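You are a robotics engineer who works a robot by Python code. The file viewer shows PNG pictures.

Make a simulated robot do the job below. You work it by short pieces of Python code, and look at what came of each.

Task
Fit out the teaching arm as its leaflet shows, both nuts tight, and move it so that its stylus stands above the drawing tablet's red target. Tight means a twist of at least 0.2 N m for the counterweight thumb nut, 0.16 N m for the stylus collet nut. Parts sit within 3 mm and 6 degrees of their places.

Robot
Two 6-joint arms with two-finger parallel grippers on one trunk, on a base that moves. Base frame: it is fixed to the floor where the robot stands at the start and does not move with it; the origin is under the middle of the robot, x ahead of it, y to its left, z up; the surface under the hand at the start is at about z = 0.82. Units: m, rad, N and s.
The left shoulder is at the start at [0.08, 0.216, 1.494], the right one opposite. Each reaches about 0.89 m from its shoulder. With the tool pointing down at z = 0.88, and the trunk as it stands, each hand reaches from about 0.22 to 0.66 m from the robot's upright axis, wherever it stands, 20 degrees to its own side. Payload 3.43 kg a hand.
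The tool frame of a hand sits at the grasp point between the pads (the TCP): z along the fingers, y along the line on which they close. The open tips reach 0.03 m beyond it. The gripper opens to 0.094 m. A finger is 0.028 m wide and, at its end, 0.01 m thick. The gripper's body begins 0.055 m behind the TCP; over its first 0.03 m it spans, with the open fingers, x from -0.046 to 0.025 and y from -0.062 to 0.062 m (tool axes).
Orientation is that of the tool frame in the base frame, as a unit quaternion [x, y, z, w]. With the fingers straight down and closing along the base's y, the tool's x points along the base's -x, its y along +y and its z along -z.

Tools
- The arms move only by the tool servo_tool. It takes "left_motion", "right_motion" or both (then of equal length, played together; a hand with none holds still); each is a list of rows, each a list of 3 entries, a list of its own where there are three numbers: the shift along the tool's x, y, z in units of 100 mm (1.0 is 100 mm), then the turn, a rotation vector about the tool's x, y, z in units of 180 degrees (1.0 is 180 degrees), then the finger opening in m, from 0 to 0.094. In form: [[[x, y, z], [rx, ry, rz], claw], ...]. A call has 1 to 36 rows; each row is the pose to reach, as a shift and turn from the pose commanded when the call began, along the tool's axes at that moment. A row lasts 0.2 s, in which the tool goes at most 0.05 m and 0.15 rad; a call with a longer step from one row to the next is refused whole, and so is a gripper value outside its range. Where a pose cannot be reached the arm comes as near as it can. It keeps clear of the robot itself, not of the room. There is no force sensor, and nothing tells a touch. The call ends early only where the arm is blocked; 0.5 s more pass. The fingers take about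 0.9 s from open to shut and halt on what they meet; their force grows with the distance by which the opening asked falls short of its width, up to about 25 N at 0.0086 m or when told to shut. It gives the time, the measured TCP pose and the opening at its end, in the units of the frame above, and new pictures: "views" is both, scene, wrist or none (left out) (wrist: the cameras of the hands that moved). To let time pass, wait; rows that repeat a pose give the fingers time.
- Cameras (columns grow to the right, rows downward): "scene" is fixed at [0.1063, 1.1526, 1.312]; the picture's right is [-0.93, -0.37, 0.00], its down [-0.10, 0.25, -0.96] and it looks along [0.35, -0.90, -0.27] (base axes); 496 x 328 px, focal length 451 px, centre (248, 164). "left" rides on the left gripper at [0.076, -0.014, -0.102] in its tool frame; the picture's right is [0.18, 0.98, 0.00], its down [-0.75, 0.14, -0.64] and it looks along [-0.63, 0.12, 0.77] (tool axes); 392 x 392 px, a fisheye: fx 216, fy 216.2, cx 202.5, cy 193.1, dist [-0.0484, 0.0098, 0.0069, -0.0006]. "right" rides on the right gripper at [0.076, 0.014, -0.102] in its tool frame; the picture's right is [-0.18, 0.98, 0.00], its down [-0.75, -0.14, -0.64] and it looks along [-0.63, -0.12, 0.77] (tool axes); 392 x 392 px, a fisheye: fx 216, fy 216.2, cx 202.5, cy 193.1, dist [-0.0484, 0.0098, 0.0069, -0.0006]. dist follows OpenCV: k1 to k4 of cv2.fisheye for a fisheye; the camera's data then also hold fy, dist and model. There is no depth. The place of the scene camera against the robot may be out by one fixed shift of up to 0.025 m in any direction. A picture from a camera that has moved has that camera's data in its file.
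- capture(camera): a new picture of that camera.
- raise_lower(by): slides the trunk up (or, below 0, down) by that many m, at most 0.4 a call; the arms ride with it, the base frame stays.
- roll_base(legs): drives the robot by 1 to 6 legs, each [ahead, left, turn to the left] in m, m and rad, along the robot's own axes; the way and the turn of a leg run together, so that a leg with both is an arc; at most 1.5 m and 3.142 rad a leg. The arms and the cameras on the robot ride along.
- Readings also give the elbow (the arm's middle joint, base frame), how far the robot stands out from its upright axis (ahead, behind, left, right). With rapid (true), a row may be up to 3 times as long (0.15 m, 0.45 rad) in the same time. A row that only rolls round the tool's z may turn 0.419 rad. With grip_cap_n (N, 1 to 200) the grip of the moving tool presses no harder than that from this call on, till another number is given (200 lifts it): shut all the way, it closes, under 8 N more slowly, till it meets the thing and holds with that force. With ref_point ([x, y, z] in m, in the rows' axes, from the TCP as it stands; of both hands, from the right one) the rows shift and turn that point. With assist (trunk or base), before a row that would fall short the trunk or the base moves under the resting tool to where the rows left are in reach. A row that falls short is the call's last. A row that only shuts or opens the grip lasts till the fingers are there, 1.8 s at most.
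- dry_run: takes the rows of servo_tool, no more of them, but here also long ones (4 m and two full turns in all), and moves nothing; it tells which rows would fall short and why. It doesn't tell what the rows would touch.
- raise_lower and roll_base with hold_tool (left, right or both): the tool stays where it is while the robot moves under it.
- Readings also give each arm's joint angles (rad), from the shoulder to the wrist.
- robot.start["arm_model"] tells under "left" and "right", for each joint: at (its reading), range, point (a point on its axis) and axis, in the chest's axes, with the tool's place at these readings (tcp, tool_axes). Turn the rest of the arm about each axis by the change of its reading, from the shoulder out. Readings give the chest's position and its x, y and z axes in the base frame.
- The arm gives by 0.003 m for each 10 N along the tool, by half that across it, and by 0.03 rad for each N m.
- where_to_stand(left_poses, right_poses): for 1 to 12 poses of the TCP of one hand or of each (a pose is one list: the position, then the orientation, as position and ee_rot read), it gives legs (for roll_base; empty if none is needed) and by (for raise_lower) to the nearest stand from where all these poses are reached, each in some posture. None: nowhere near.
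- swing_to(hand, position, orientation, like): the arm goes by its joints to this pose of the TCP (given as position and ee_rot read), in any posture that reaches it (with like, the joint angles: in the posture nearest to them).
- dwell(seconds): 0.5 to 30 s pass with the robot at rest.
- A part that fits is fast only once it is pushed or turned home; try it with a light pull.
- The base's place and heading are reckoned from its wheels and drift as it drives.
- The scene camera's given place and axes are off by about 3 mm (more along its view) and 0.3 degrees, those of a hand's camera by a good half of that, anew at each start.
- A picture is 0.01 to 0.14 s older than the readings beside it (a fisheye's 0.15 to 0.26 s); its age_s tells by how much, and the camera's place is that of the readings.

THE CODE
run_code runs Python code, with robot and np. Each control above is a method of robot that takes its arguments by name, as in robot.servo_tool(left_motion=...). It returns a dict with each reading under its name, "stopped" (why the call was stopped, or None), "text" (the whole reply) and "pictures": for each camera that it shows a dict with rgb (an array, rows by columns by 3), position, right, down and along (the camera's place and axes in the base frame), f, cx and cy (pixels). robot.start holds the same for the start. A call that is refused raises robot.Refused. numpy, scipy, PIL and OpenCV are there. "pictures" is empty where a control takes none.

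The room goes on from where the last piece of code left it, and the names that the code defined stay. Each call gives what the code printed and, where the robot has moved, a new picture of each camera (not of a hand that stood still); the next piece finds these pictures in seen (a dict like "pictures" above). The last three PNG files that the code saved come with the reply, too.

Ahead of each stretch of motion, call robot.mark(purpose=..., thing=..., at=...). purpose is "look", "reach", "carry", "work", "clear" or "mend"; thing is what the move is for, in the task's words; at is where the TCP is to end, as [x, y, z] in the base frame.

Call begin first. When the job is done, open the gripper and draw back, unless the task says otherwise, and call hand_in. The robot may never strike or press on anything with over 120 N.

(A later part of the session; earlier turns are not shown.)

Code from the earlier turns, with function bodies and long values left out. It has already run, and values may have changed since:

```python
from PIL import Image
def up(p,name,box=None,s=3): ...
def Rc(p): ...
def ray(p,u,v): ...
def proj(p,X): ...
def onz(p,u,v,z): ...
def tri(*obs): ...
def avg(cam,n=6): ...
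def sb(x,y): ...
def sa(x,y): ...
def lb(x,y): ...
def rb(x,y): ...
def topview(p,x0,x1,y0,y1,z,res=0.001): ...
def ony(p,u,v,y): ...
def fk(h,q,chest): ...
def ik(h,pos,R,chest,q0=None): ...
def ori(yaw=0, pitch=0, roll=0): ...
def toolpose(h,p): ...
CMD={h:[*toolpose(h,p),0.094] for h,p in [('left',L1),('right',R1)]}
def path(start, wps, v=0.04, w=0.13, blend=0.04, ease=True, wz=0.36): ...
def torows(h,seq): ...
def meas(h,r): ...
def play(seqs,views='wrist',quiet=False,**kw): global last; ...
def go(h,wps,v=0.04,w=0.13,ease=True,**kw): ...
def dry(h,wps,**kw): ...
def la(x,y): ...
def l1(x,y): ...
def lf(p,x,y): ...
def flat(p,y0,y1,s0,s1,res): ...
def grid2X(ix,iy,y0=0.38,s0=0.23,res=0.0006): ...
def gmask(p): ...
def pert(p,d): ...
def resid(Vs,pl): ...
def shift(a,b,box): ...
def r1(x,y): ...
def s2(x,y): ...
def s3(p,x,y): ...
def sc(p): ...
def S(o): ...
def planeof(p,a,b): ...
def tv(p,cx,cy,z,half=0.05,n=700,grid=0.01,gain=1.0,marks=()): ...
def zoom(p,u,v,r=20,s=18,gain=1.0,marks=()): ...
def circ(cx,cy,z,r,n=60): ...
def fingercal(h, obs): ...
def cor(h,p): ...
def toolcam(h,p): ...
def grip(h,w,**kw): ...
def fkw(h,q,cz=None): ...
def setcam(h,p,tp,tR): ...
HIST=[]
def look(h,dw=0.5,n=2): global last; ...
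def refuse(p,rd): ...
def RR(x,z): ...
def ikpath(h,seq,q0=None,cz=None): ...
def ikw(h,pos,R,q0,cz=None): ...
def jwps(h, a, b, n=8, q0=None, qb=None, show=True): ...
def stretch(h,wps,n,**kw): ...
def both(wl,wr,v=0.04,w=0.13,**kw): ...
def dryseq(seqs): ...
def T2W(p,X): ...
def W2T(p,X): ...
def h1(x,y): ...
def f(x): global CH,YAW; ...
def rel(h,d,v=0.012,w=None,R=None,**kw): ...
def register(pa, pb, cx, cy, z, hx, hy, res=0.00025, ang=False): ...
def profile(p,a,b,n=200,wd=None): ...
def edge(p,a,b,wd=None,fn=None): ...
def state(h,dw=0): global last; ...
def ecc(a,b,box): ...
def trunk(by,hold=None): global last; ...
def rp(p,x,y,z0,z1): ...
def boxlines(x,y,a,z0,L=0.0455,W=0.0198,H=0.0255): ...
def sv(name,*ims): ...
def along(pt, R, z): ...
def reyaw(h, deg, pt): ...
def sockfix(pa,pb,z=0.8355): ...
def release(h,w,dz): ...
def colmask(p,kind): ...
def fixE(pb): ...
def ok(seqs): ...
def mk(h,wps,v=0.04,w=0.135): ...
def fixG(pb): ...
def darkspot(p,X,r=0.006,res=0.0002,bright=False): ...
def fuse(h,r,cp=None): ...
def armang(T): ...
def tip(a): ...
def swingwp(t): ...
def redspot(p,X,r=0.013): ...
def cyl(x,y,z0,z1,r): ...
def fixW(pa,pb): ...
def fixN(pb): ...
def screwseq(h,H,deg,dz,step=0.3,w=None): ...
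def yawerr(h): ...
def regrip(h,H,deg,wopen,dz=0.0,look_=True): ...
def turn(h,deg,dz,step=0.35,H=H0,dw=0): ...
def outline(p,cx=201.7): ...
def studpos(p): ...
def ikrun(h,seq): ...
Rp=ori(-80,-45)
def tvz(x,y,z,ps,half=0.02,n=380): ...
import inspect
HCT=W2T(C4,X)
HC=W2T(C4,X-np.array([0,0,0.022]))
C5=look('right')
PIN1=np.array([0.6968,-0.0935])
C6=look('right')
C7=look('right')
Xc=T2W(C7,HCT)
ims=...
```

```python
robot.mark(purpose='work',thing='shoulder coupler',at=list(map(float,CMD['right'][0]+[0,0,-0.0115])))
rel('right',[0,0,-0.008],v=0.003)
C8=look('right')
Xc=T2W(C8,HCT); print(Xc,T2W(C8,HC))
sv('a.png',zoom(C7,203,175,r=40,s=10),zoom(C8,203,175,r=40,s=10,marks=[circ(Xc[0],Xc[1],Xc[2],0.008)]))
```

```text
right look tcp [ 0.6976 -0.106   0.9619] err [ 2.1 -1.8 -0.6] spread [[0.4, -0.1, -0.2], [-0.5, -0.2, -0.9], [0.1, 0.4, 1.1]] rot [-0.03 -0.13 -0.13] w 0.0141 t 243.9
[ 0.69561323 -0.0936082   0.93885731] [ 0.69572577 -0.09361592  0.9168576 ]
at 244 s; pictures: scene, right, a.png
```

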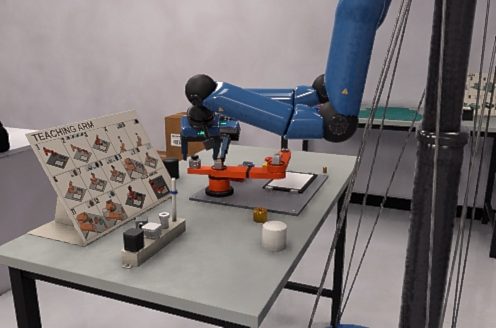

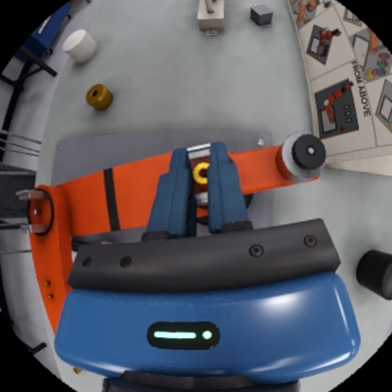

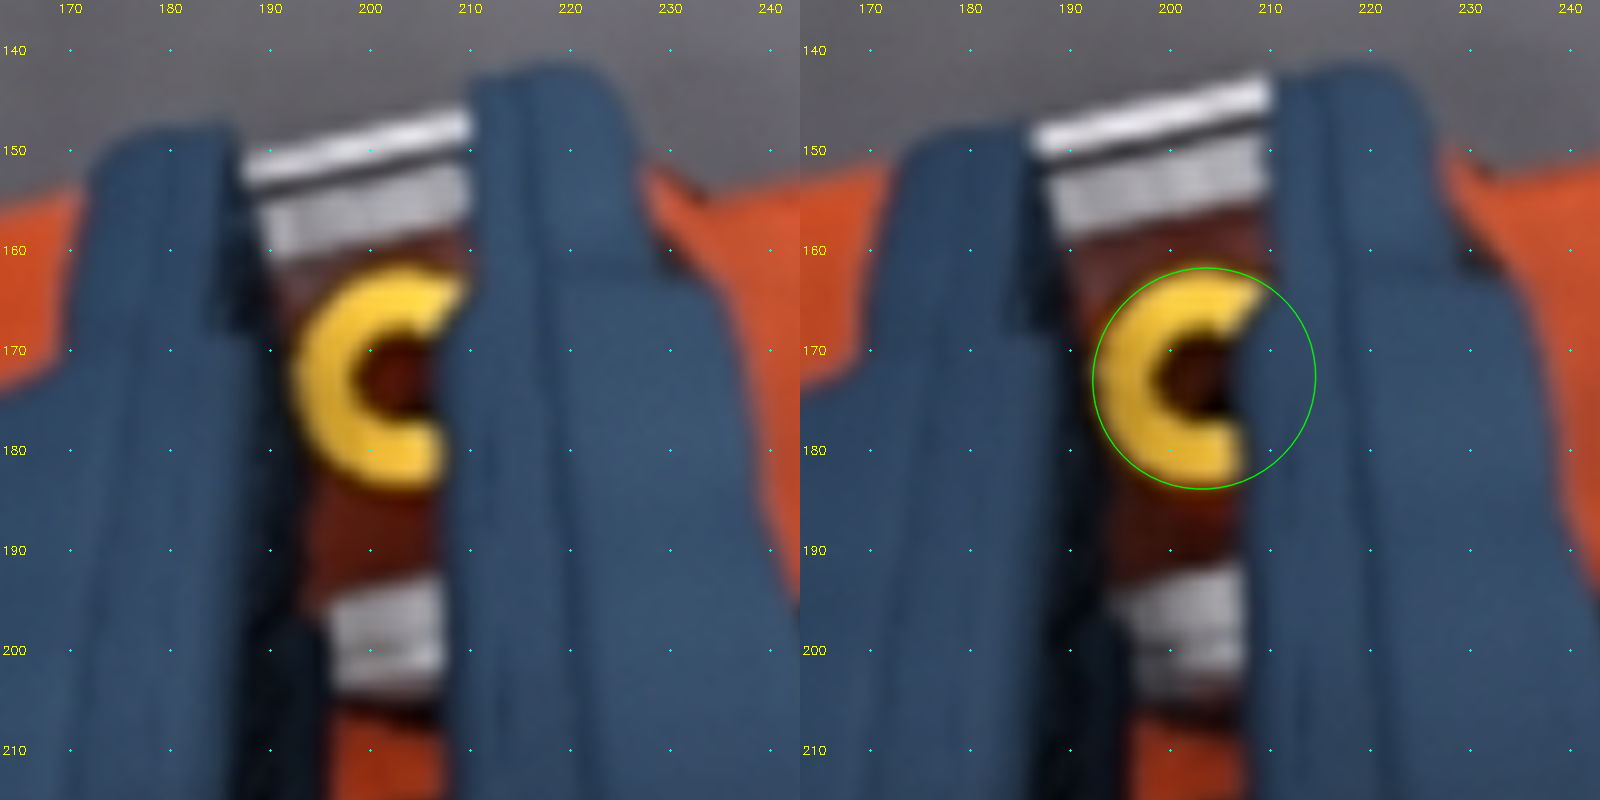

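```python
rel('right',[0,0,-0.009],v=0.003)
C9=look('right')
Xc=T2W(C9,HCT); print(Xc,T2W(C9,HC))
sv('a.png',zoom(C8,203,175,r=40,s=10),zoom(C9,203,175,r=40,s=10,marks=[circ(Xc[0],Xc[1],Xc[2],0.008)]))
```

```text
right look tcp [ 0.6983 -0.1059  0.9582] err [ 2.8 -1.7  4.6] spread [[0.3, 0.7, -0.3], [-0.1, -1.3, -0.8], [-0.2, 0.6, 1.1]] rot [ 0.45 -0.2  -0.07] w 0.0141 t 245.7
[ 0.69631508 -0.09335508  0.93522501] [ 0.69645304 -0.09317957  0.91322614]
at 246 s; pictures: scene, right, a.png
```

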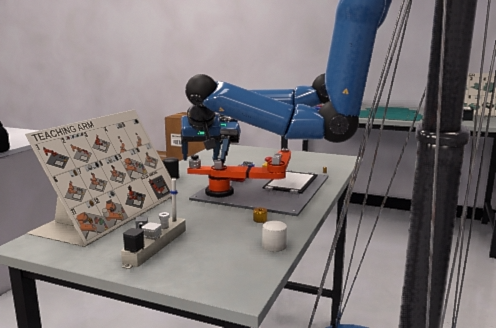

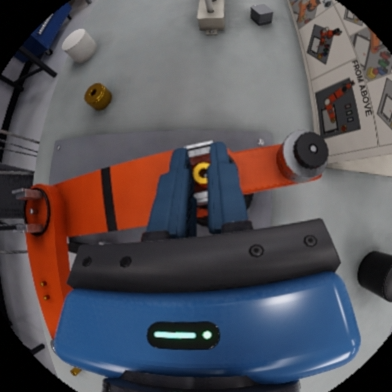

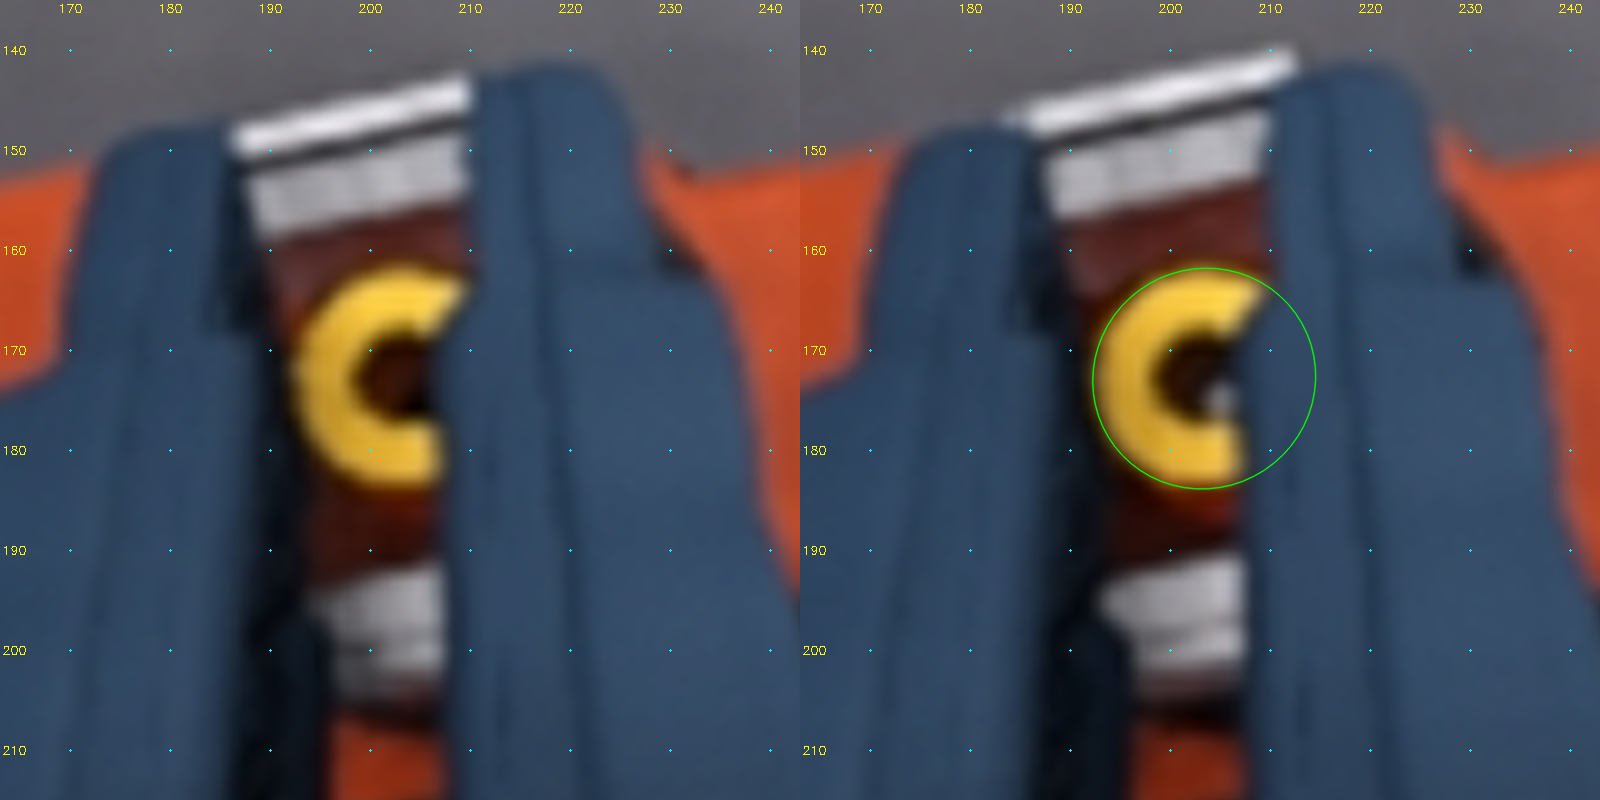

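```python
rel('right',[0,0,-0.002],v=0.003)
p=state('right')[0]
p0=CMD['right'][0].copy()
pa=p0+[0,0,0.006]
pu=np.array([0.69,-0.115,1.02])
robot.mark(purpose='clear',thing='shoulder coupler',at=list(map(float,pu)))
go('right',[(pa,Rp,0.0,0.006)],views=None)
grip('right',0.032)
go('right',[(pa+[0,0,0.025],Rp,0.032,0.015),(pu,Rp,0.036,0.03)],views=None)
C10=look('right')
ims=[tv(C10,0.696,-0.0932,0.9355,half=0.04,n=800,grid=0.01,marks=[(0.696,-0.0932,0.008)]),tv(C10,0.52,-0.135,0.96,half=0.04,n=800,grid=0.01)]
sv('a.png',*ims)
```

```text
right cmd [ 0.6955 -0.1042  0.9515] at [ 0.6986 -0.1056  0.9574] err [ 3.1 -1.4  5.8] rot [ 0.57 -0.34 -0.02] w 0.0141 t 246.4
right t 247.2 cmd [ 0.6955 -0.1042  0.9575] err cam mm [ 3.1 -0.7  0.2] err read [ 3.1 -0.7  0.2] rot deg [ 0.09 -0.05 -0.1 ] w 0.0141 q [-0.168, 0.311, 0.0, 1.229, 0.787, -1.552, 1.541] chest z 1.484
right width 0.0326 t 248.0
right t 249.6 cmd [ 0.69  -0.115  1.02 ] err cam mm [ 3.8 -0.4 -1. ] err read [ 3.8 -0.4 -1. ] rot deg [ 0.02 -0.17  0.38] w 0.0352 q [-0.148, 0.286, 0.0, 1.459, 0.794, -1.716, 1.667] chest z 1.4837
right look tcp [ 0.693  -0.1157  1.0196] err [ 3.  -0.7 -0.4] spread [[0.7, 0.2, -0.7], [-0.6, -1.0, -0.2], [-0.1, 0.8, 0.9]] rot [ 0.02 -0.17  0.33] w 0.0352 t 250.1
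at 250 s; pictures: scene, right, a.png
```

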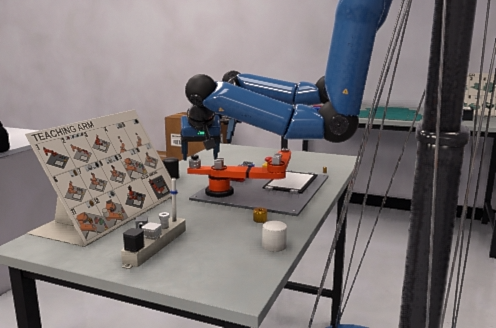

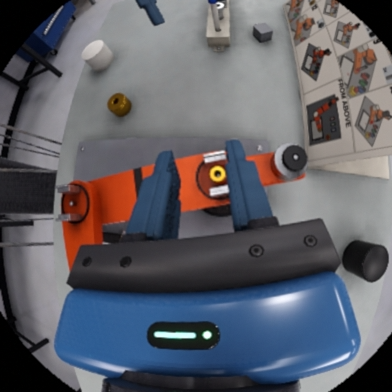

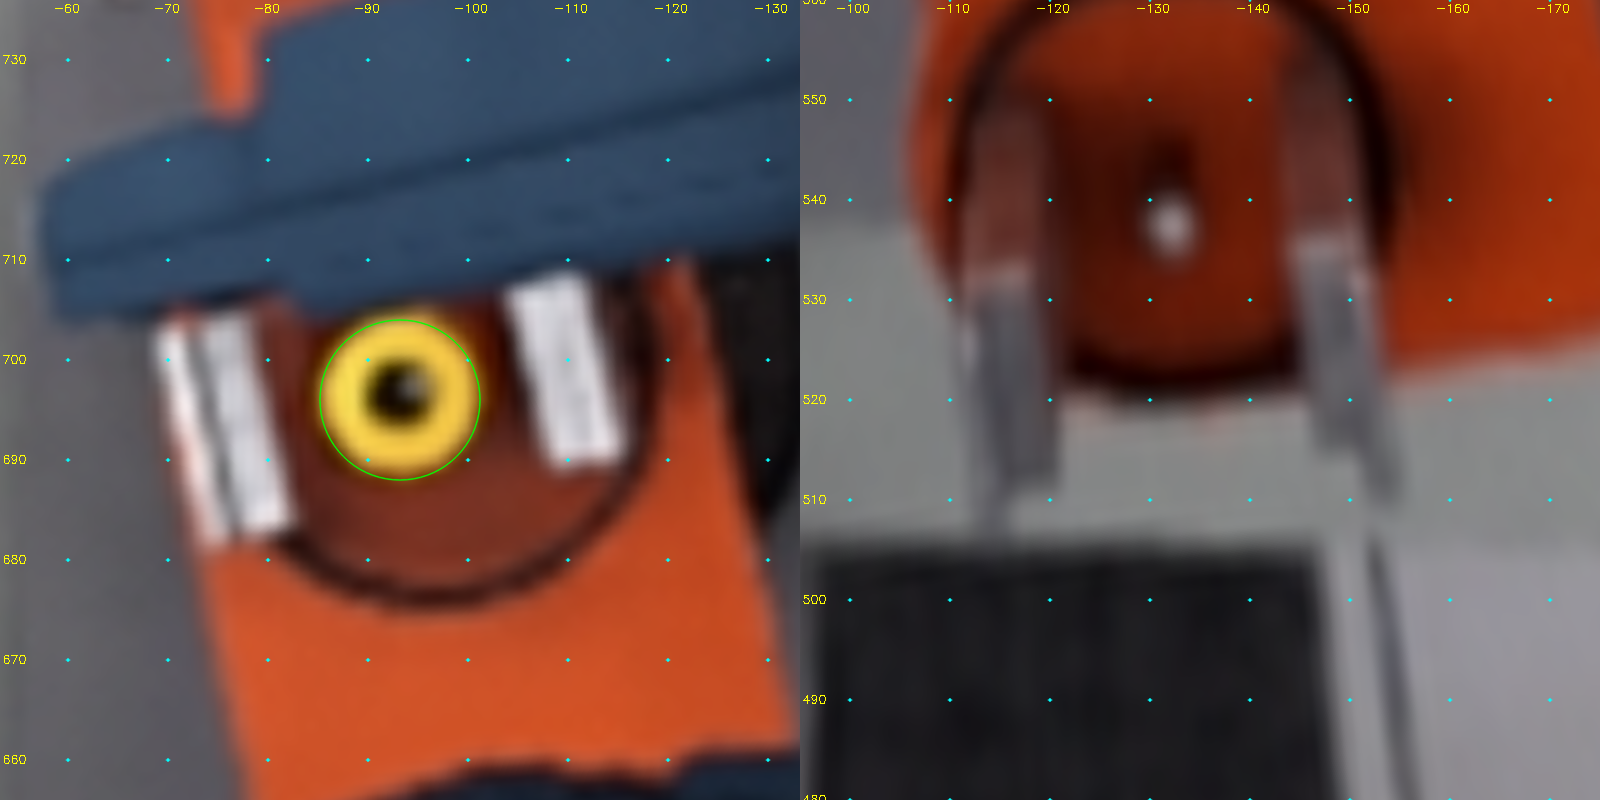

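```python
SH=np.array([0.6965,-0.0933])
R2=ori(-130,-45)
C2T=np.array([0.442,-0.472,0.843])
HCT0=np.array([-0.0074,0.0,0.0252])
pg=C2T-R2@HCT0; print(pg)
pre=pg+[0,0,0.055]
wps=[(np.array([0.60,-0.27,1.02]),ori(-100,-45),0.045),(np.array([0.47,-0.46,0.98]),ori(-126,-45),0.045),(pre,R2,0.045,0.025)]
s=mk('right',wps); print(len(s))
print(ok({'right':s}))
s2=mk('right',wps+[(pg,R2,0.045)]); print(ok({'right':s2}))
```

```text
[ 0.43390955 -0.48164182  0.86605168]
15
15 right hand would fall short: row 10, 11, 12, 13, 14, 15 (row 10: the arm would meet the robot's body; short by 0.018 m and 0.035 rad; another posture of the arm reaches the last pose; with assist the robot looks for a place from which the rows are in reach)
False
16 right hand would fall short: row 10, 11, 12, 13, 14, 15, 16 (row 10: the arm would meet the robot's body; short by 0.025 m and 0.052 rad; another posture of the arm reaches the last pose; with assist the robot looks for a place from which the rows are in reach)
False
at 250 s; pictures: scene
```

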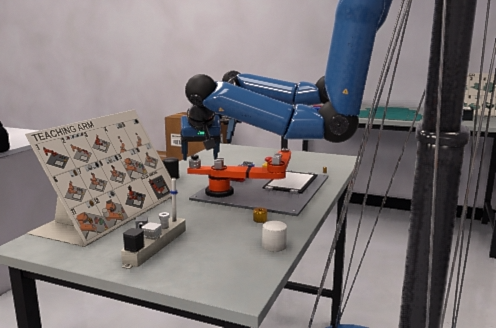

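```python
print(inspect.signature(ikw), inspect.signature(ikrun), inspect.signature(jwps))
st=robot.dry_run(right_motion=[[[0,0,0],[0,0,0],0.036]])
q0=np.array([-0.148, 0.286, 0.0, 1.459, 0.794, -1.716, 1.667])
for yaw in (-80,-100,-115,-130,-145,-160,-180):
    R=ori(yaw,-45); pg=C2T-R@HCT0
    for dz in (0,0.055,0.12):
        try: r=ikw('right',pg+[0,0,dz],R,q0); print(yaw,dz,r if not isinstance(r,tuple) else [np.round(x,2) for x in r])
        except Exception as e: print(yaw,dz,e)
```

```text
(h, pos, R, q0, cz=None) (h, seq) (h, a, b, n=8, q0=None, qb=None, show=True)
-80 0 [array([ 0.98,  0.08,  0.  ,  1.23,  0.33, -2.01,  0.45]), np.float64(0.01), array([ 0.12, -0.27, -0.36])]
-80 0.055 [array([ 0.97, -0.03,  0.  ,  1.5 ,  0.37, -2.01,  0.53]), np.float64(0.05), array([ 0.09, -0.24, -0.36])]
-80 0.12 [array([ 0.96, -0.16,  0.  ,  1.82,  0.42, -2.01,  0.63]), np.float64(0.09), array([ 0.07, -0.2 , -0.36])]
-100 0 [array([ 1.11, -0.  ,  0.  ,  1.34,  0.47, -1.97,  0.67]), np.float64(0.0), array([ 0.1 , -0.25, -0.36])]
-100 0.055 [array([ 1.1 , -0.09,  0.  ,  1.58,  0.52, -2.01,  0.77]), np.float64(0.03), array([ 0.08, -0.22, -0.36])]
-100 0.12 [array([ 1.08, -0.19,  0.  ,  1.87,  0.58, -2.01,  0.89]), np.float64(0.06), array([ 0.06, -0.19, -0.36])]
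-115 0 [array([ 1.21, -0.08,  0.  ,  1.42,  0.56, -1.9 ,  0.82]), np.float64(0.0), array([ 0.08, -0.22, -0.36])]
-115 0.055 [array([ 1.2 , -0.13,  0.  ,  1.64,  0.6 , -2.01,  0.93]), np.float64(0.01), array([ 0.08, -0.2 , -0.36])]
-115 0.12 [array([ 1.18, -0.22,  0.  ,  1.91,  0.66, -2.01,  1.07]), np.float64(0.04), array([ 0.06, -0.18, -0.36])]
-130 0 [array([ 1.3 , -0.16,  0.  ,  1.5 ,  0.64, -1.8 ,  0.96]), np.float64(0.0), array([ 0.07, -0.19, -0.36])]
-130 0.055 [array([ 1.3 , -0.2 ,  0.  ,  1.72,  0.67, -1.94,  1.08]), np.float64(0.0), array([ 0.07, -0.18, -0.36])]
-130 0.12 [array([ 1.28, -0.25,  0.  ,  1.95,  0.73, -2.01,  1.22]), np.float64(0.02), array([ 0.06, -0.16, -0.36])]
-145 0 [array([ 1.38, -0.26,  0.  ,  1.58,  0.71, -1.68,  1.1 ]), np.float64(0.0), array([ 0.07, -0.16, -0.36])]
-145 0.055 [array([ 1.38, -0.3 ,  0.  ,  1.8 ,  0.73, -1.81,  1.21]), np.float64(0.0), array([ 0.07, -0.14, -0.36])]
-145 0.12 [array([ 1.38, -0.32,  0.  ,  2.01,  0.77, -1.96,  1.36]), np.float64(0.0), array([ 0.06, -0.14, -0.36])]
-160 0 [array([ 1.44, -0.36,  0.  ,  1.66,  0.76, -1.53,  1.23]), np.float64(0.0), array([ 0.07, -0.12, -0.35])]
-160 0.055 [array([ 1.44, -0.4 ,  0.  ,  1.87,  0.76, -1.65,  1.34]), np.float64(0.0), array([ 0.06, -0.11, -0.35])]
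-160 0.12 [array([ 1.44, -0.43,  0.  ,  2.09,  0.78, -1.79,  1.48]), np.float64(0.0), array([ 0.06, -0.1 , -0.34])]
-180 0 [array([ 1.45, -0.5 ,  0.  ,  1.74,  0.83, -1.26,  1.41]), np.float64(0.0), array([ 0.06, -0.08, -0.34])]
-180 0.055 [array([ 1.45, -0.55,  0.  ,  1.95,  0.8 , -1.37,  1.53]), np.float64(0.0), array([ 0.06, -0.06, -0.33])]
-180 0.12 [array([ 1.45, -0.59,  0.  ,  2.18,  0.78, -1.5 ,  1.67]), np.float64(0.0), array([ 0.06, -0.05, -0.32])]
at 250 s; pictures: scene
```

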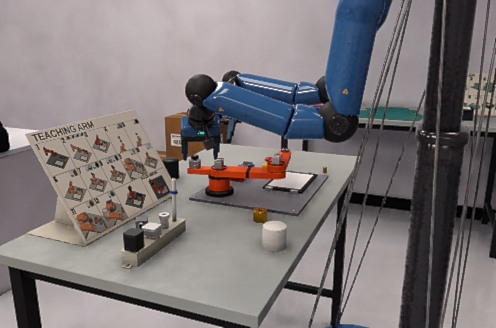

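```python
R2=ori(-140,-45)
pg=C2T-R2@HCT0; pre=pg+[0,0,0.05]
wps=[(np.array([0.62,-0.28,1.01]),ori(-108,-45),0.045),(np.array([0.50,-0.44,0.965]),ori(-135,-45),0.045),(pre,R2,0.045,0.025)]
s=mk('right',wps+[(pg,R2,0.045)])
if ok({'right':s}):
    robot.mark(purpose='reach',thing='elbow coupler',at=list(map(float,pg)))
    go('right',wps,views=None)
    D1=look('right')
    sv('a.png',tv(D1,C2T[0],C2T[1],0.843,half=0.04,n=800,marks=[(C2T[0],C2T[1],0.008)]))
```

```text
16 right hand would fall short: row 9, 10, 11, 12, 13, 14, 15, 16 (row 9: the arm would meet the robot's body; short by 0.021 m and 0.052 rad; another posture of the arm reaches the last pose; with assist the robot looks for a place from which the rows are in reach)
at 250 s; pictures: scene
```

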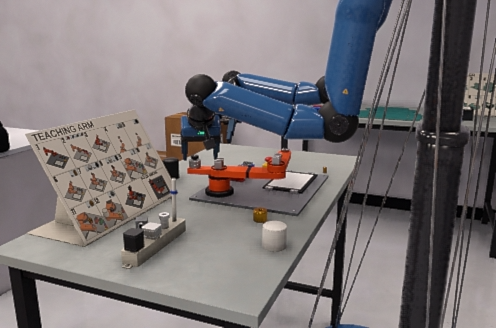

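```python
q=q0.copy()
for i,(p,R,w) in enumerate([(a[0],a[1],a[2]) for a in s]):
    r=ikw('right',p,R,q); q=r[0]; print(i+1,np.round(p,3),np.round(q,2),round(r[1],3),np.round(r[2],3))
print(state('right'))
r=robot.dwell(seconds=0.5) if False else None
```

```text
1 [ 0.684 -0.128  1.019] [-0.12  0.24  0.    1.52  0.8  -1.72  1.7 ] 0.0 [ 0.2   -0.201 -0.343]
2 [ 0.67  -0.161  1.017] [-0.05  0.15  0.    1.64  0.8  -1.72  1.73] 0.0 [ 0.17  -0.211 -0.353]
3 [ 0.655 -0.198  1.015] [ 0.04  0.06  0.    1.74  0.8  -1.72  1.75] 0.0 [ 0.139 -0.218 -0.359]
4 [ 0.639 -0.235  1.013] [ 0.15 -0.01  0.    1.82  0.8  -1.71  1.76] 0.0 [ 0.111 -0.22  -0.363]
5 [ 0.622 -0.271  1.01 ] [ 0.26 -0.08  0.    1.88  0.8  -1.72  1.75] 0.0 [ 0.087 -0.218 -0.364]
6 [ 0.602 -0.305  1.003] [ 0.38 -0.15  0.    1.92  0.8  -1.72  1.72] 0.0 [ 0.064 -0.21  -0.364]
7 [ 0.578 -0.336  0.994] [ 0.52 -0.21  0.    1.95  0.8  -1.72  1.66] 0.0 [ 0.047 -0.197 -0.362]
8 [ 0.555 -0.367  0.985] [ 0.66 -0.25  0.    1.96  0.79 -1.74  1.6 ] 0.0 [ 0.037 -0.183 -0.36 ]
9 [ 0.531 -0.399  0.977] [ 0.82 -0.28  0.    1.95  0.79 -1.76  1.53] 0.0 [ 0.037 -0.17  -0.359]
10 [ 0.508 -0.428  0.967] [ 0.97 -0.28  0.    1.93  0.78 -1.78  1.46] 0.0 [ 0.042 -0.161 -0.358]
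11 [ 0.488 -0.447  0.956] [ 1.09 -0.29  0.    1.9   0.77 -1.8   1.39] 0.0 [ 0.049 -0.157 -0.358]
12 [ 0.469 -0.458  0.943] [ 1.18 -0.28  0.    1.85  0.75 -1.82  1.31] 0.0 [ 0.054 -0.154 -0.358]
13 [ 0.451 -0.469  0.929] [ 1.27 -0.28  0.    1.8   0.73 -1.83  1.23] 0.0 [ 0.061 -0.155 -0.358]
14 [ 0.436 -0.478  0.911] [ 1.34 -0.26  0.    1.73  0.71 -1.82  1.16] 0.0 [ 0.066 -0.159 -0.359]
15 [ 0.432 -0.48   0.88 ] [ 1.35 -0.24  0.    1.62  0.69 -1.76  1.08] 0.0 [ 0.069 -0.167 -0.361]
16 [ 0.432 -0.48   0.866] [ 1.35 -0.23  0.    1.56  0.68 -1.72  1.05] 0.0 [ 0.07  -0.172 -0.361]
right cmd [ 0.69  -0.115  1.02 ] at [ 0.693  -0.1161  1.0192] err [ 3.  -1.1 -0.8] rot [-0.04 -0.15  0.3 ] w 0.0352 t 250.1
(array([ 0.69300859, -0.11612331,  1.01917739]), array([[-0.12827748,  0.98387903, -0.12460711],
       [ 0.69613679,  0.17881852,  0.69528232],
       [ 0.70635575,  0.00244547, -0.70785279]]))
at 250 s; pictures: none, as the robot has not moved
```

```python
def showq(h,s,q):
    for i,a in enumerate(s):
        r=ikw(h,a[0],a[1],q); q=r[0]; print(i+1,np.round(a[0],3),np.round(q,2),round(r[1],3),np.round(r[2],3))
R2=ori(-124,-45)
pg=C2T-R2@HCT0; pre=pg+[0,0,0.04]
wps=[(np.array([0.655,-0.30,0.985]),ori(-100,-45),0.045),(np.array([0.54,-0.46,0.93]),ori(-118,-45),0.045),(pre,R2,0.045,0.025)]
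s=mk('right',wps+[(pg,R2,0.045)])
showq('right',s,q0)
print(ok({'right':s}))
```

```text
1 [ 0.687 -0.128  1.017] [-0.12  0.25  0.    1.5   0.8  -1.72  1.68] 0.0 [ 0.204 -0.2   -0.342]
2 [ 0.681 -0.162  1.011] [-0.04  0.2   0.    1.55  0.8  -1.73  1.67] 0.0 [ 0.187 -0.211 -0.348]
3 [ 0.674 -0.201  1.004] [ 0.05  0.15  0.    1.6   0.8  -1.74  1.65] 0.0 [ 0.169 -0.22  -0.353]
4 [ 0.667 -0.239  0.997] [ 0.15  0.11  0.    1.62  0.8  -1.75  1.62] 0.0 [ 0.155 -0.227 -0.356]
5 [ 0.659 -0.277  0.989] [ 0.25  0.08  0.    1.64  0.8  -1.76  1.59] 0.0 [ 0.143 -0.232 -0.358]
6 [ 0.645 -0.312  0.981] [ 0.35  0.04  0.    1.65  0.79 -1.77  1.55] 0.0 [ 0.129 -0.234 -0.36 ]
7 [ 0.624 -0.343  0.97 ] [ 0.46 -0.    0.    1.67  0.79 -1.78  1.5 ] 0.0 [ 0.113 -0.232 -0.362]
8 [ 0.602 -0.374  0.96 ] [ 0.57 -0.03  0.    1.67  0.78 -1.8   1.44] 0.0 [ 0.101 -0.229 -0.363]
9 [ 0.579 -0.405  0.949] [ 0.69 -0.05  0.    1.66  0.77 -1.82  1.37] 0.0 [ 0.093 -0.227 -0.364]
10 [ 0.557 -0.436  0.938] [ 0.81 -0.06  0.    1.63  0.75 -1.83  1.3 ] 0.0 [ 0.09  -0.227 -0.364]
11 [ 0.535 -0.458  0.929] [ 0.92 -0.07  0.    1.61  0.73 -1.85  1.24] 0.0 [ 0.087 -0.225 -0.364]
12 [ 0.511 -0.466  0.923] [ 1.   -0.1   0.    1.62  0.72 -1.87  1.18] 0.0 [ 0.081 -0.218 -0.364]
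13 [ 0.488 -0.471  0.918] [ 1.07 -0.12  0.    1.63  0.7  -1.89  1.13] 0.0 [ 0.076 -0.209 -0.364]
14 [ 0.464 -0.476  0.913] [ 1.16 -0.14  0.    1.63  0.67 -1.92  1.07] 0.0 [ 0.074 -0.202 -0.364]
15 [ 0.443 -0.481  0.903] [ 1.24 -0.15  0.    1.61  0.64 -1.93  1.  ] 0.0 [ 0.074 -0.198 -0.364]
16 [ 0.435 -0.482  0.88 ] [ 1.26 -0.14  0.    1.53  0.62 -1.88  0.94] 0.0 [ 0.075 -0.202 -0.364]
17 [ 0.435 -0.482  0.866] [ 1.26 -0.13  0.    1.47  0.61 -1.84  0.91] 0.0 [ 0.077 -0.207 -0.364]
True
at 250 s; pictures: scene
```

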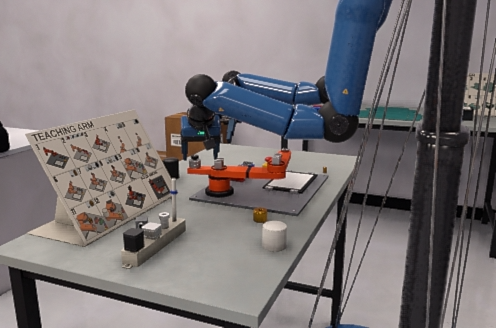

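```python
print(type(HIST),len(HIST))
best=[]
for i,p in enumerate(HIST):
    try:
        u,v=proj(p,np.array([0.55,-0.42,0.84]))
        if 60<u<330 and 30<v<200: best.append((i,p['h'],round(float(u)),round(float(v)),np.round(p['position'],2)))
    except Exception as e: pass
for b in best: print(b)
```

```text
<class 'list'> 111
(2, 'left', 191, 171, array([0.58, 0.1 , 1.2 ]))
(5, 'left', 191, 171, array([0.58, 0.1 , 1.2 ]))
(7, 'left', 192, 171, array([0.58, 0.1 , 1.19]))
(8, 'left', 193, 165, array([0.58, 0.14, 1.19]))
(11, 'right', 157, 55, array([ 0.55, -0.36,  1.11]))
(12, 'right', 147, 58, array([ 0.55, -0.37,  1.04]))
(13, 'right', 133, 63, array([ 0.55, -0.37,  1.01]))
(14, 'right', 128, 64, array([ 0.55, -0.37,  1.  ]))
(15, 'right', 129, 65, array([ 0.55, -0.37,  1.  ]))
(16, 'right', 130, 63, array([ 0.55, -0.37,  1.  ]))
(17, 'right', 129, 63, array([ 0.55, -0.37,  1.  ]))
(18, 'right', 158, 55, array([ 0.55, -0.38,  1.05]))
(49, 'left', 94, 79, array([ 0.48, -0.32,  1.07]))
(50, 'left', 97, 83, array([ 0.47, -0.32,  1.07]))
(52, 'left', 65, 147, array([0.59, 0.2 , 1.06]))
(54, 'left', 65, 147, array([0.59, 0.2 , 1.06]))
(58, 'left', 65, 147, array([0.59, 0.2 , 1.06]))
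(62, 'left', 65, 147, array([0.59, 0.2 , 1.06]))
(65, 'left', 65, 147, array([0.59, 0.2 , 1.06]))
(69, 'left', 65, 147, array([0.59, 0.2 , 1.06]))
(71, 'left', 65, 147, array([0.59, 0.2 , 1.06]))
(73, 'left', 65, 147, array([0.59, 0.2 , 1.06]))
(78, 'left', 65, 147, array([0.59, 0.2 , 1.06]))
(80, 'left', 65, 147, array([0.59, 0.2 , 1.06]))
(94, 'left', 65, 147, array([0.59, 0.2 , 1.06]))
(100, 'right', 137, 94, array([ 0.49, -0.56,  1.03]))
(101, 'right', 124, 75, array([ 0.48, -0.56,  0.99]))
(102, 'right', 125, 74, array([ 0.48, -0.57,  0.99]))
(105, 'left', 65, 147, array([0.59, 0.2 , 1.06]))
at 250 s; pictures: none, as the robot has not moved
```

```python
sv('a.png',tv(HIST[100],0.55,-0.42,0.84,half=0.18,n=900,grid=0.05),np.array(Image.fromarray(HIST[100]['rgb']).resize((900,900),Image.LANCZOS)))
```

```text
at 250 s; pictures: a.png
```

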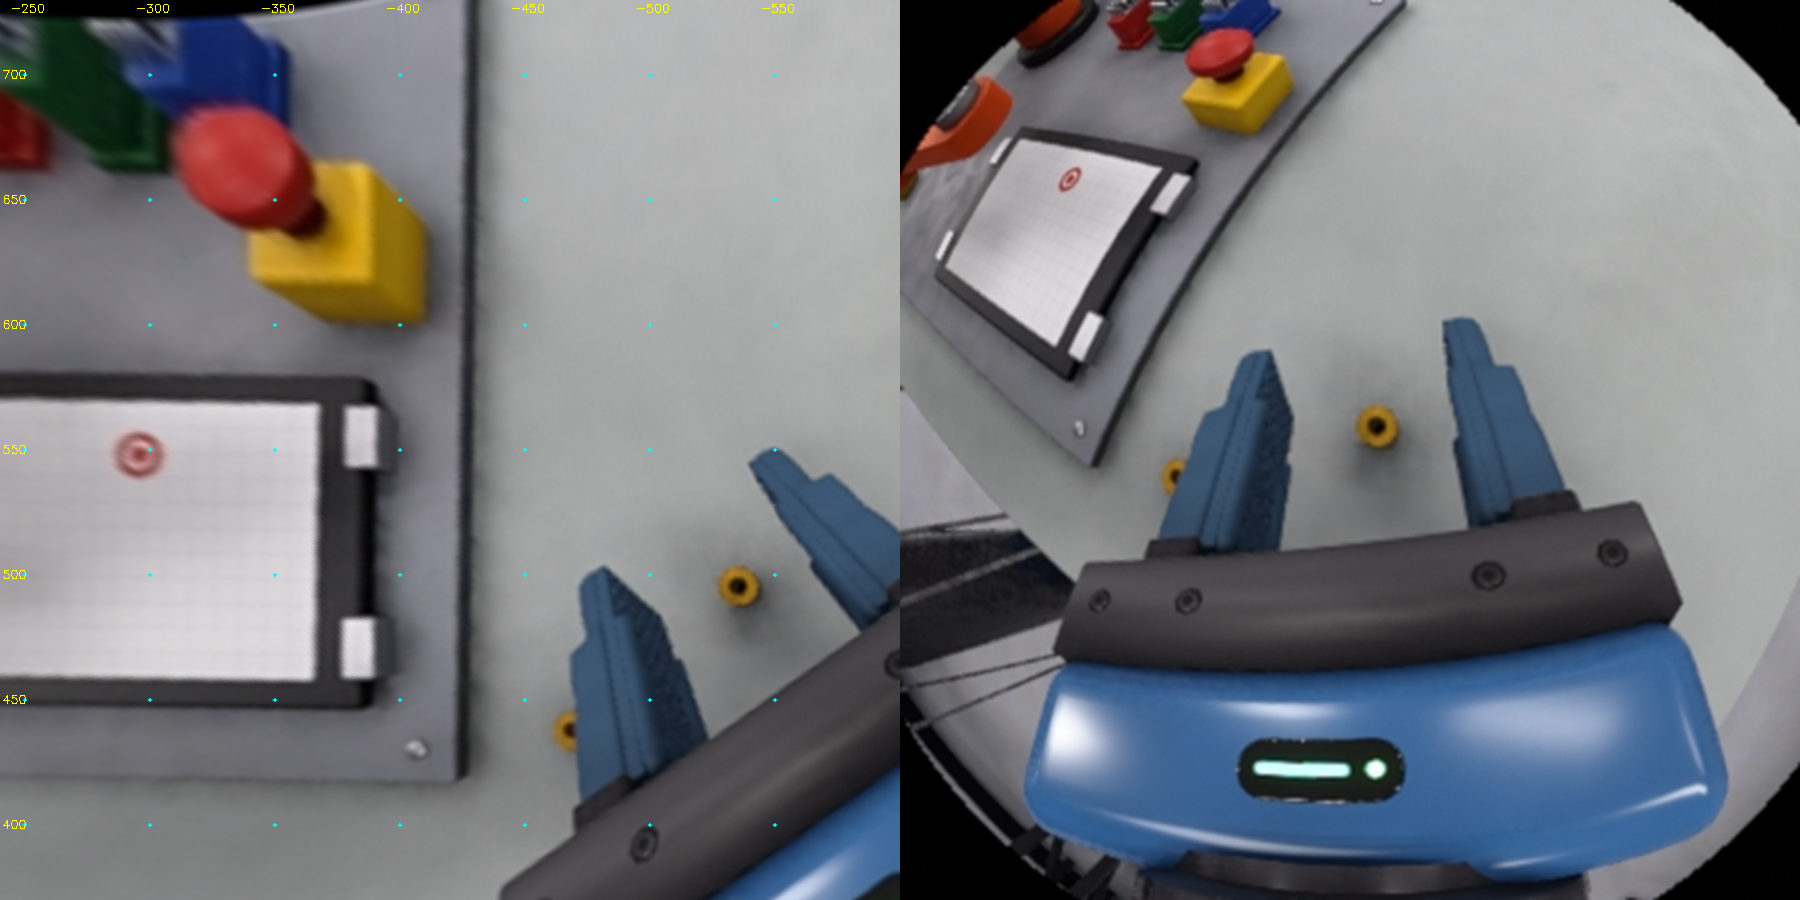

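```python
C2T=np.array([0.439,-0.470,0.843])
pg=C2T-R2@HCT0; pre=pg+[0,0,0.04]
wps=[(np.array([0.655,-0.30,0.985]),ori(-100,-45),0.045),(np.array([0.54,-0.46,0.93]),ori(-118,-45),0.045),(pre,R2,0.045,0.025)]
s=mk('right',wps+[(pg,R2,0.045)])
if ok({'right':s}):
    robot.mark(purpose='reach',thing='elbow coupler',at=list(map(float,pg)))
    go('right',wps,views=None)
    D1=look('right')
    sv('a.png',tv(D1,C2T[0],C2T[1],0.843,half=0.04,n=800,marks=[(C2T[0],C2T[1],0.008)]))
```

```text
right t 254.0 cmd [ 0.432  -0.4804  0.9061] err cam mm [ 3.1 -2.1 -0.4] err read [ 3.1 -2.1 -0.4] rot deg [0.05 0.27 0.01] w 0.0448 q [1.262, -0.154, 0.0, 1.623, 0.634, -1.948, 0.991] chest z 1.4837
right look tcp [ 0.4349 -0.4832  0.9062] err [ 2.9 -2.8  0.1] spread [[0.4, 0.5, -0.5], [-0.9, -0.9, -0.3], [0.5, 0.4, 0.8]] rot [0.08 0.21 0.07] w 0.0448 t 254.5
at 255 s; pictures: scene, right, a.png
```

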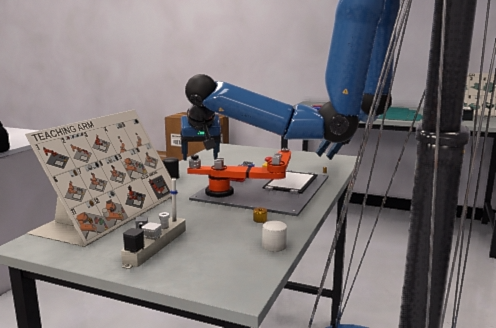

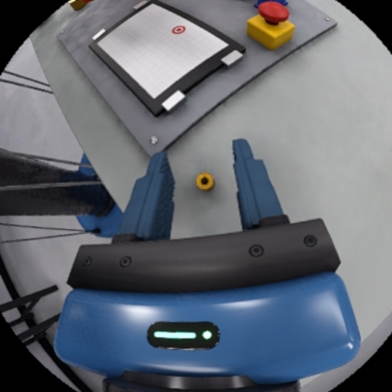

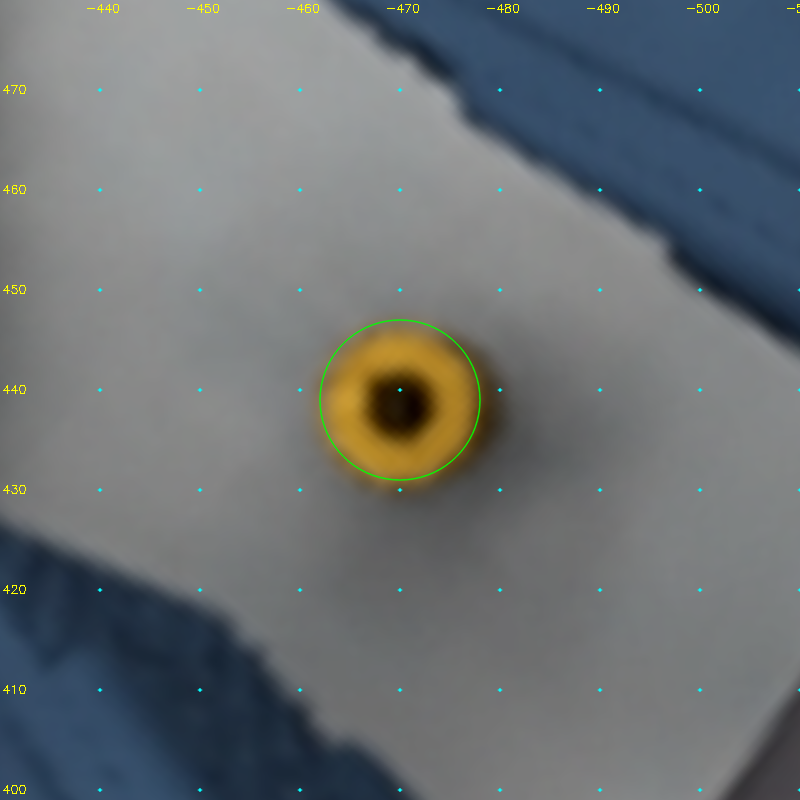

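```python
C2T=np.array([0.4385,-0.470,0.843])
pg=C2T-R2@HCT0
go('right',[(pg-[0.0027,-0.0022,0],R2,0.036,0.012)],views=None)
D2=look('right')
print(W2T(D2,C2T),HCT0)
sv('a.png',tv(D2,C2T[0],C2T[1],0.843,half=0.04,n=800,marks=[(C2T[0],C2T[1],0.008),(*T2W(D2,HCT0)[:2],0.002)]))
```

```text
right t 256.0 cmd [ 0.4288 -0.4782  0.8661] err cam mm [ 2.4 -1.2 -2.1] err read [ 2.4 -1.2 -2.1] rot deg [-0.05  0.05  0.19] w 0.0368 q [1.271, -0.134, 0.0, 1.47, 0.607, -1.845, 0.902] chest z 1.4837
right look tcp [ 0.4311 -0.4796  0.8658] err [ 2.3 -1.4 -0.3] spread [[0.0, 0.1, -1.3], [-0.4, -1.1, 0.2], [0.3, 0.9, 1.1]] rot [ 0.   -0.01  0.12] w 0.0368 t 256.5
[-0.00751549  0.00078916  0.02468418] [-0.0074  0.      0.0252]
at 256 s; pictures: scene, right, a.png
```

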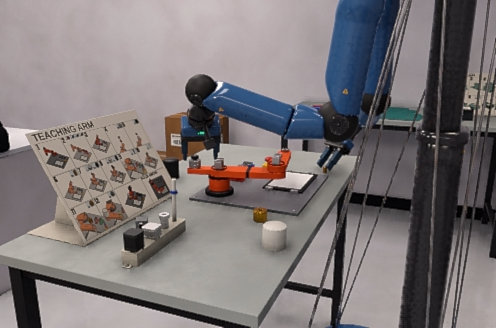

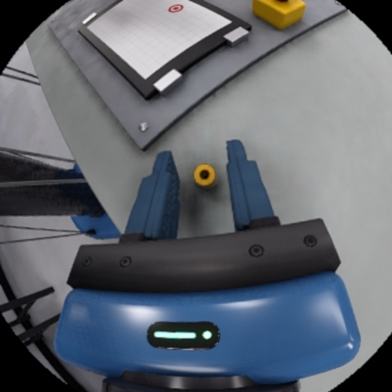

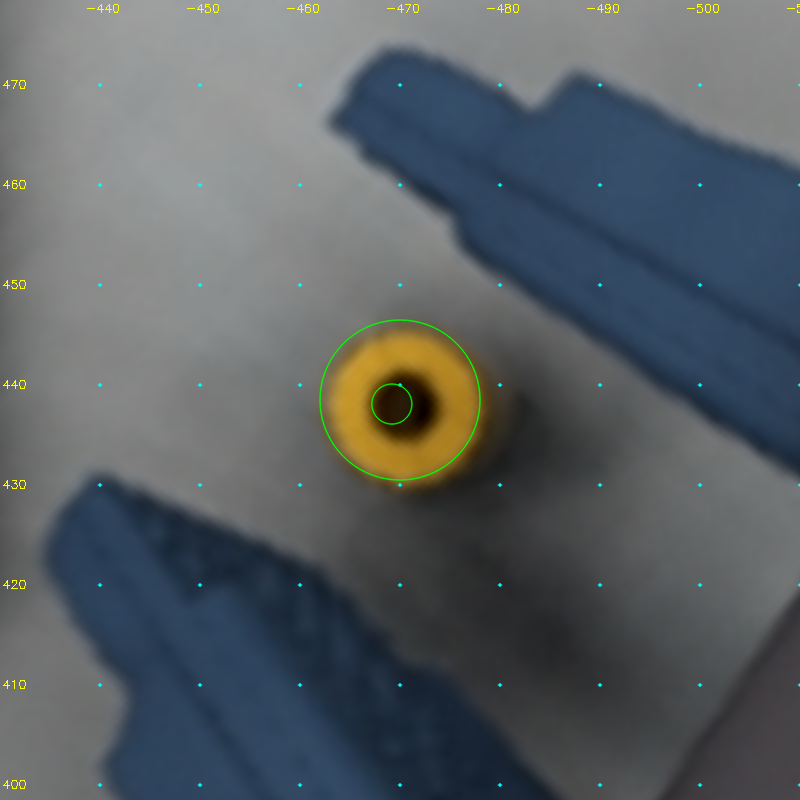

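```python
grip('right',0.0)
EL=np.array([0.523,-0.132])
tgt=np.r_[EL,0.957]-Rp@HCT0
hov=tgt+[0.0,-0.010,0.040]
p0=CMD['right'][0].copy()
wps=[(p0+[0.006,0,0.035],R2,0.0,0.02),(np.array([0.53,-0.45,0.94]),ori(-116,-45),0.0),(np.array([0.60,-0.34,1.005]),ori(-98,-45),0.0),(np.array([0.565,-0.21,1.025]),ori(-84,-45),0.0),(hov,Rp,0.0,0.025)]
s=mk('right',wps+[(tgt,Rp,0.0)])
showq('right',s,np.array([1.271, -0.134, 0.0, 1.47, 0.607, -1.845, 0.902]))
print(ok({'right':s}))
```

```text
right width 0.015 t 257.4
1 [ 0.43  -0.478  0.873] [ 1.28 -0.15  0.    1.51  0.61 -1.87  0.91] 0.0 [ 0.075 -0.199 -0.364]
2 [ 0.434 -0.478  0.89 ] [ 1.26 -0.16  0.    1.58  0.62 -1.91  0.95] 0.0 [ 0.073 -0.195 -0.363]
3 [ 0.452 -0.473  0.907] [ 1.19 -0.16  0.    1.63  0.66 -1.92  1.03] 0.0 [ 0.072 -0.196 -0.363]
4 [ 0.485 -0.463  0.922] [ 1.06 -0.14  0.    1.66  0.69 -1.91  1.13] 0.0 [ 0.073 -0.204 -0.364]
5 [ 0.519 -0.451  0.936] [ 0.94 -0.1   0.    1.67  0.72 -1.9   1.22] 0.0 [ 0.079 -0.215 -0.364]
6 [ 0.544 -0.428  0.953] [ 0.82 -0.09  0.    1.7   0.75 -1.91  1.29] 0.0 [ 0.084 -0.22  -0.364]
7 [ 0.563 -0.398  0.97 ] [ 0.7  -0.08  0.    1.75  0.77 -1.92  1.36] 0.0 [ 0.087 -0.222 -0.364]
8 [ 0.582 -0.369  0.988] [ 0.58 -0.05  0.    1.78  0.79 -1.94  1.42] 0.0 [ 0.095 -0.226 -0.364]
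9 [ 0.594 -0.337  1.003] [ 0.47 -0.03  0.    1.8   0.8  -1.95  1.48] 0.0 [ 0.102 -0.227 -0.363]
10 [ 0.589 -0.301  1.011] [ 0.36 -0.05  0.    1.85  0.81 -1.95  1.52] 0.0 [ 0.096 -0.222 -0.364]
11 [ 0.579 -0.263  1.017] [ 0.26 -0.08  0.    1.9   0.82 -1.93  1.56] 0.0 [ 0.086 -0.217 -0.364]
12 [ 0.569 -0.227  1.022] [ 0.14 -0.1   0.    1.94  0.82 -1.91  1.61] 0.0 [ 0.079 -0.216 -0.364]
13 [ 0.557 -0.199  1.024] [ 0.06 -0.13  0.    1.97  0.82 -1.88  1.64] 0.0 [ 0.071 -0.215 -0.364]
14 [ 0.542 -0.178  1.022] [-0.01 -0.16  0.    1.99  0.82 -1.85  1.67] 0.0 [ 0.059 -0.216 -0.364]
15 [ 0.53  -0.16   1.016] [-0.08 -0.18  0.    2.    0.81 -1.8   1.68] 0.0 [ 0.05  -0.218 -0.363]
16 [ 0.525 -0.148  0.993] [-0.12 -0.2   0.    1.94  0.8  -1.73  1.65] 0.0 [ 0.046 -0.22  -0.363]
17 [ 0.525 -0.144  0.98 ] [-0.14 -0.2   0.    1.9   0.79 -1.69  1.63] 0.0 [ 0.046 -0.22  -0.363]
True
at 257 s; pictures: scene, right
```

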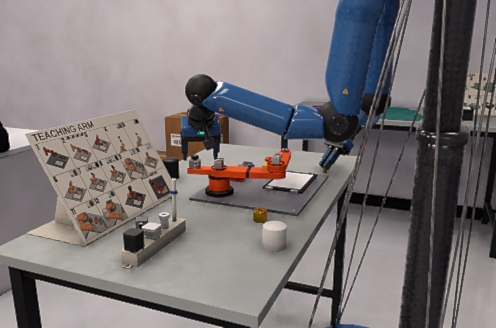

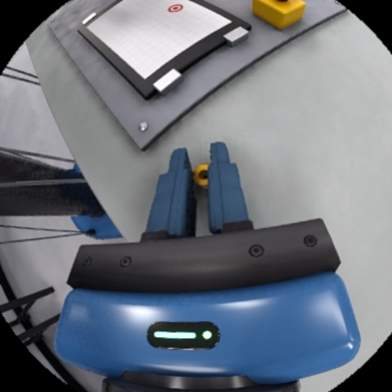

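```python
hov=tgt+[0.004,-0.026,0.042]
wps=[(p0+[0.006,0,0.035],R2,0.0,0.02),(np.array([0.53,-0.45,0.94]),ori(-116,-45),0.0),(np.array([0.60,-0.34,1.005]),ori(-98,-45),0.0),(np.array([0.565,-0.225,1.025]),ori(-84,-45),0.0),(hov,Rp,0.0,0.025)]
robot.mark(purpose='carry',thing='elbow coupler',at=list(map(float,tgt)))
go('right',wps,views=None)
D3=look('right')
sv('a.png',zoom(D3,203,165,r=45,s=9),tv(D3,EL[0],EL[1],0.945,half=0.04,n=810,marks=[(EL[0],EL[1],0.0025)]))
```

```text
right t 260.8 cmd [ 0.5292 -0.1704  1.0221] err cam mm [ 1.6 -3.7 -0.9] err read [ 1.6 -3.7 -0.9] rot deg [0.06 0.25 0.02] w 0.015 q [-0.031, -0.173, 0.0, 2.005, 0.82, -1.861, 1.66] chest z 1.4837
right look tcp [ 0.5305 -0.1738  1.0221] err [ 1.4 -3.4 -0. ] spread [[0.4, -0.4, -0.8], [-0.5, -0.4, -0.2], [0.1, 0.8, 1.0]] rot [0.16 0.27 0.02] w 0.015 t 261.3
at 261 s; pictures: scene, right, a.png
```

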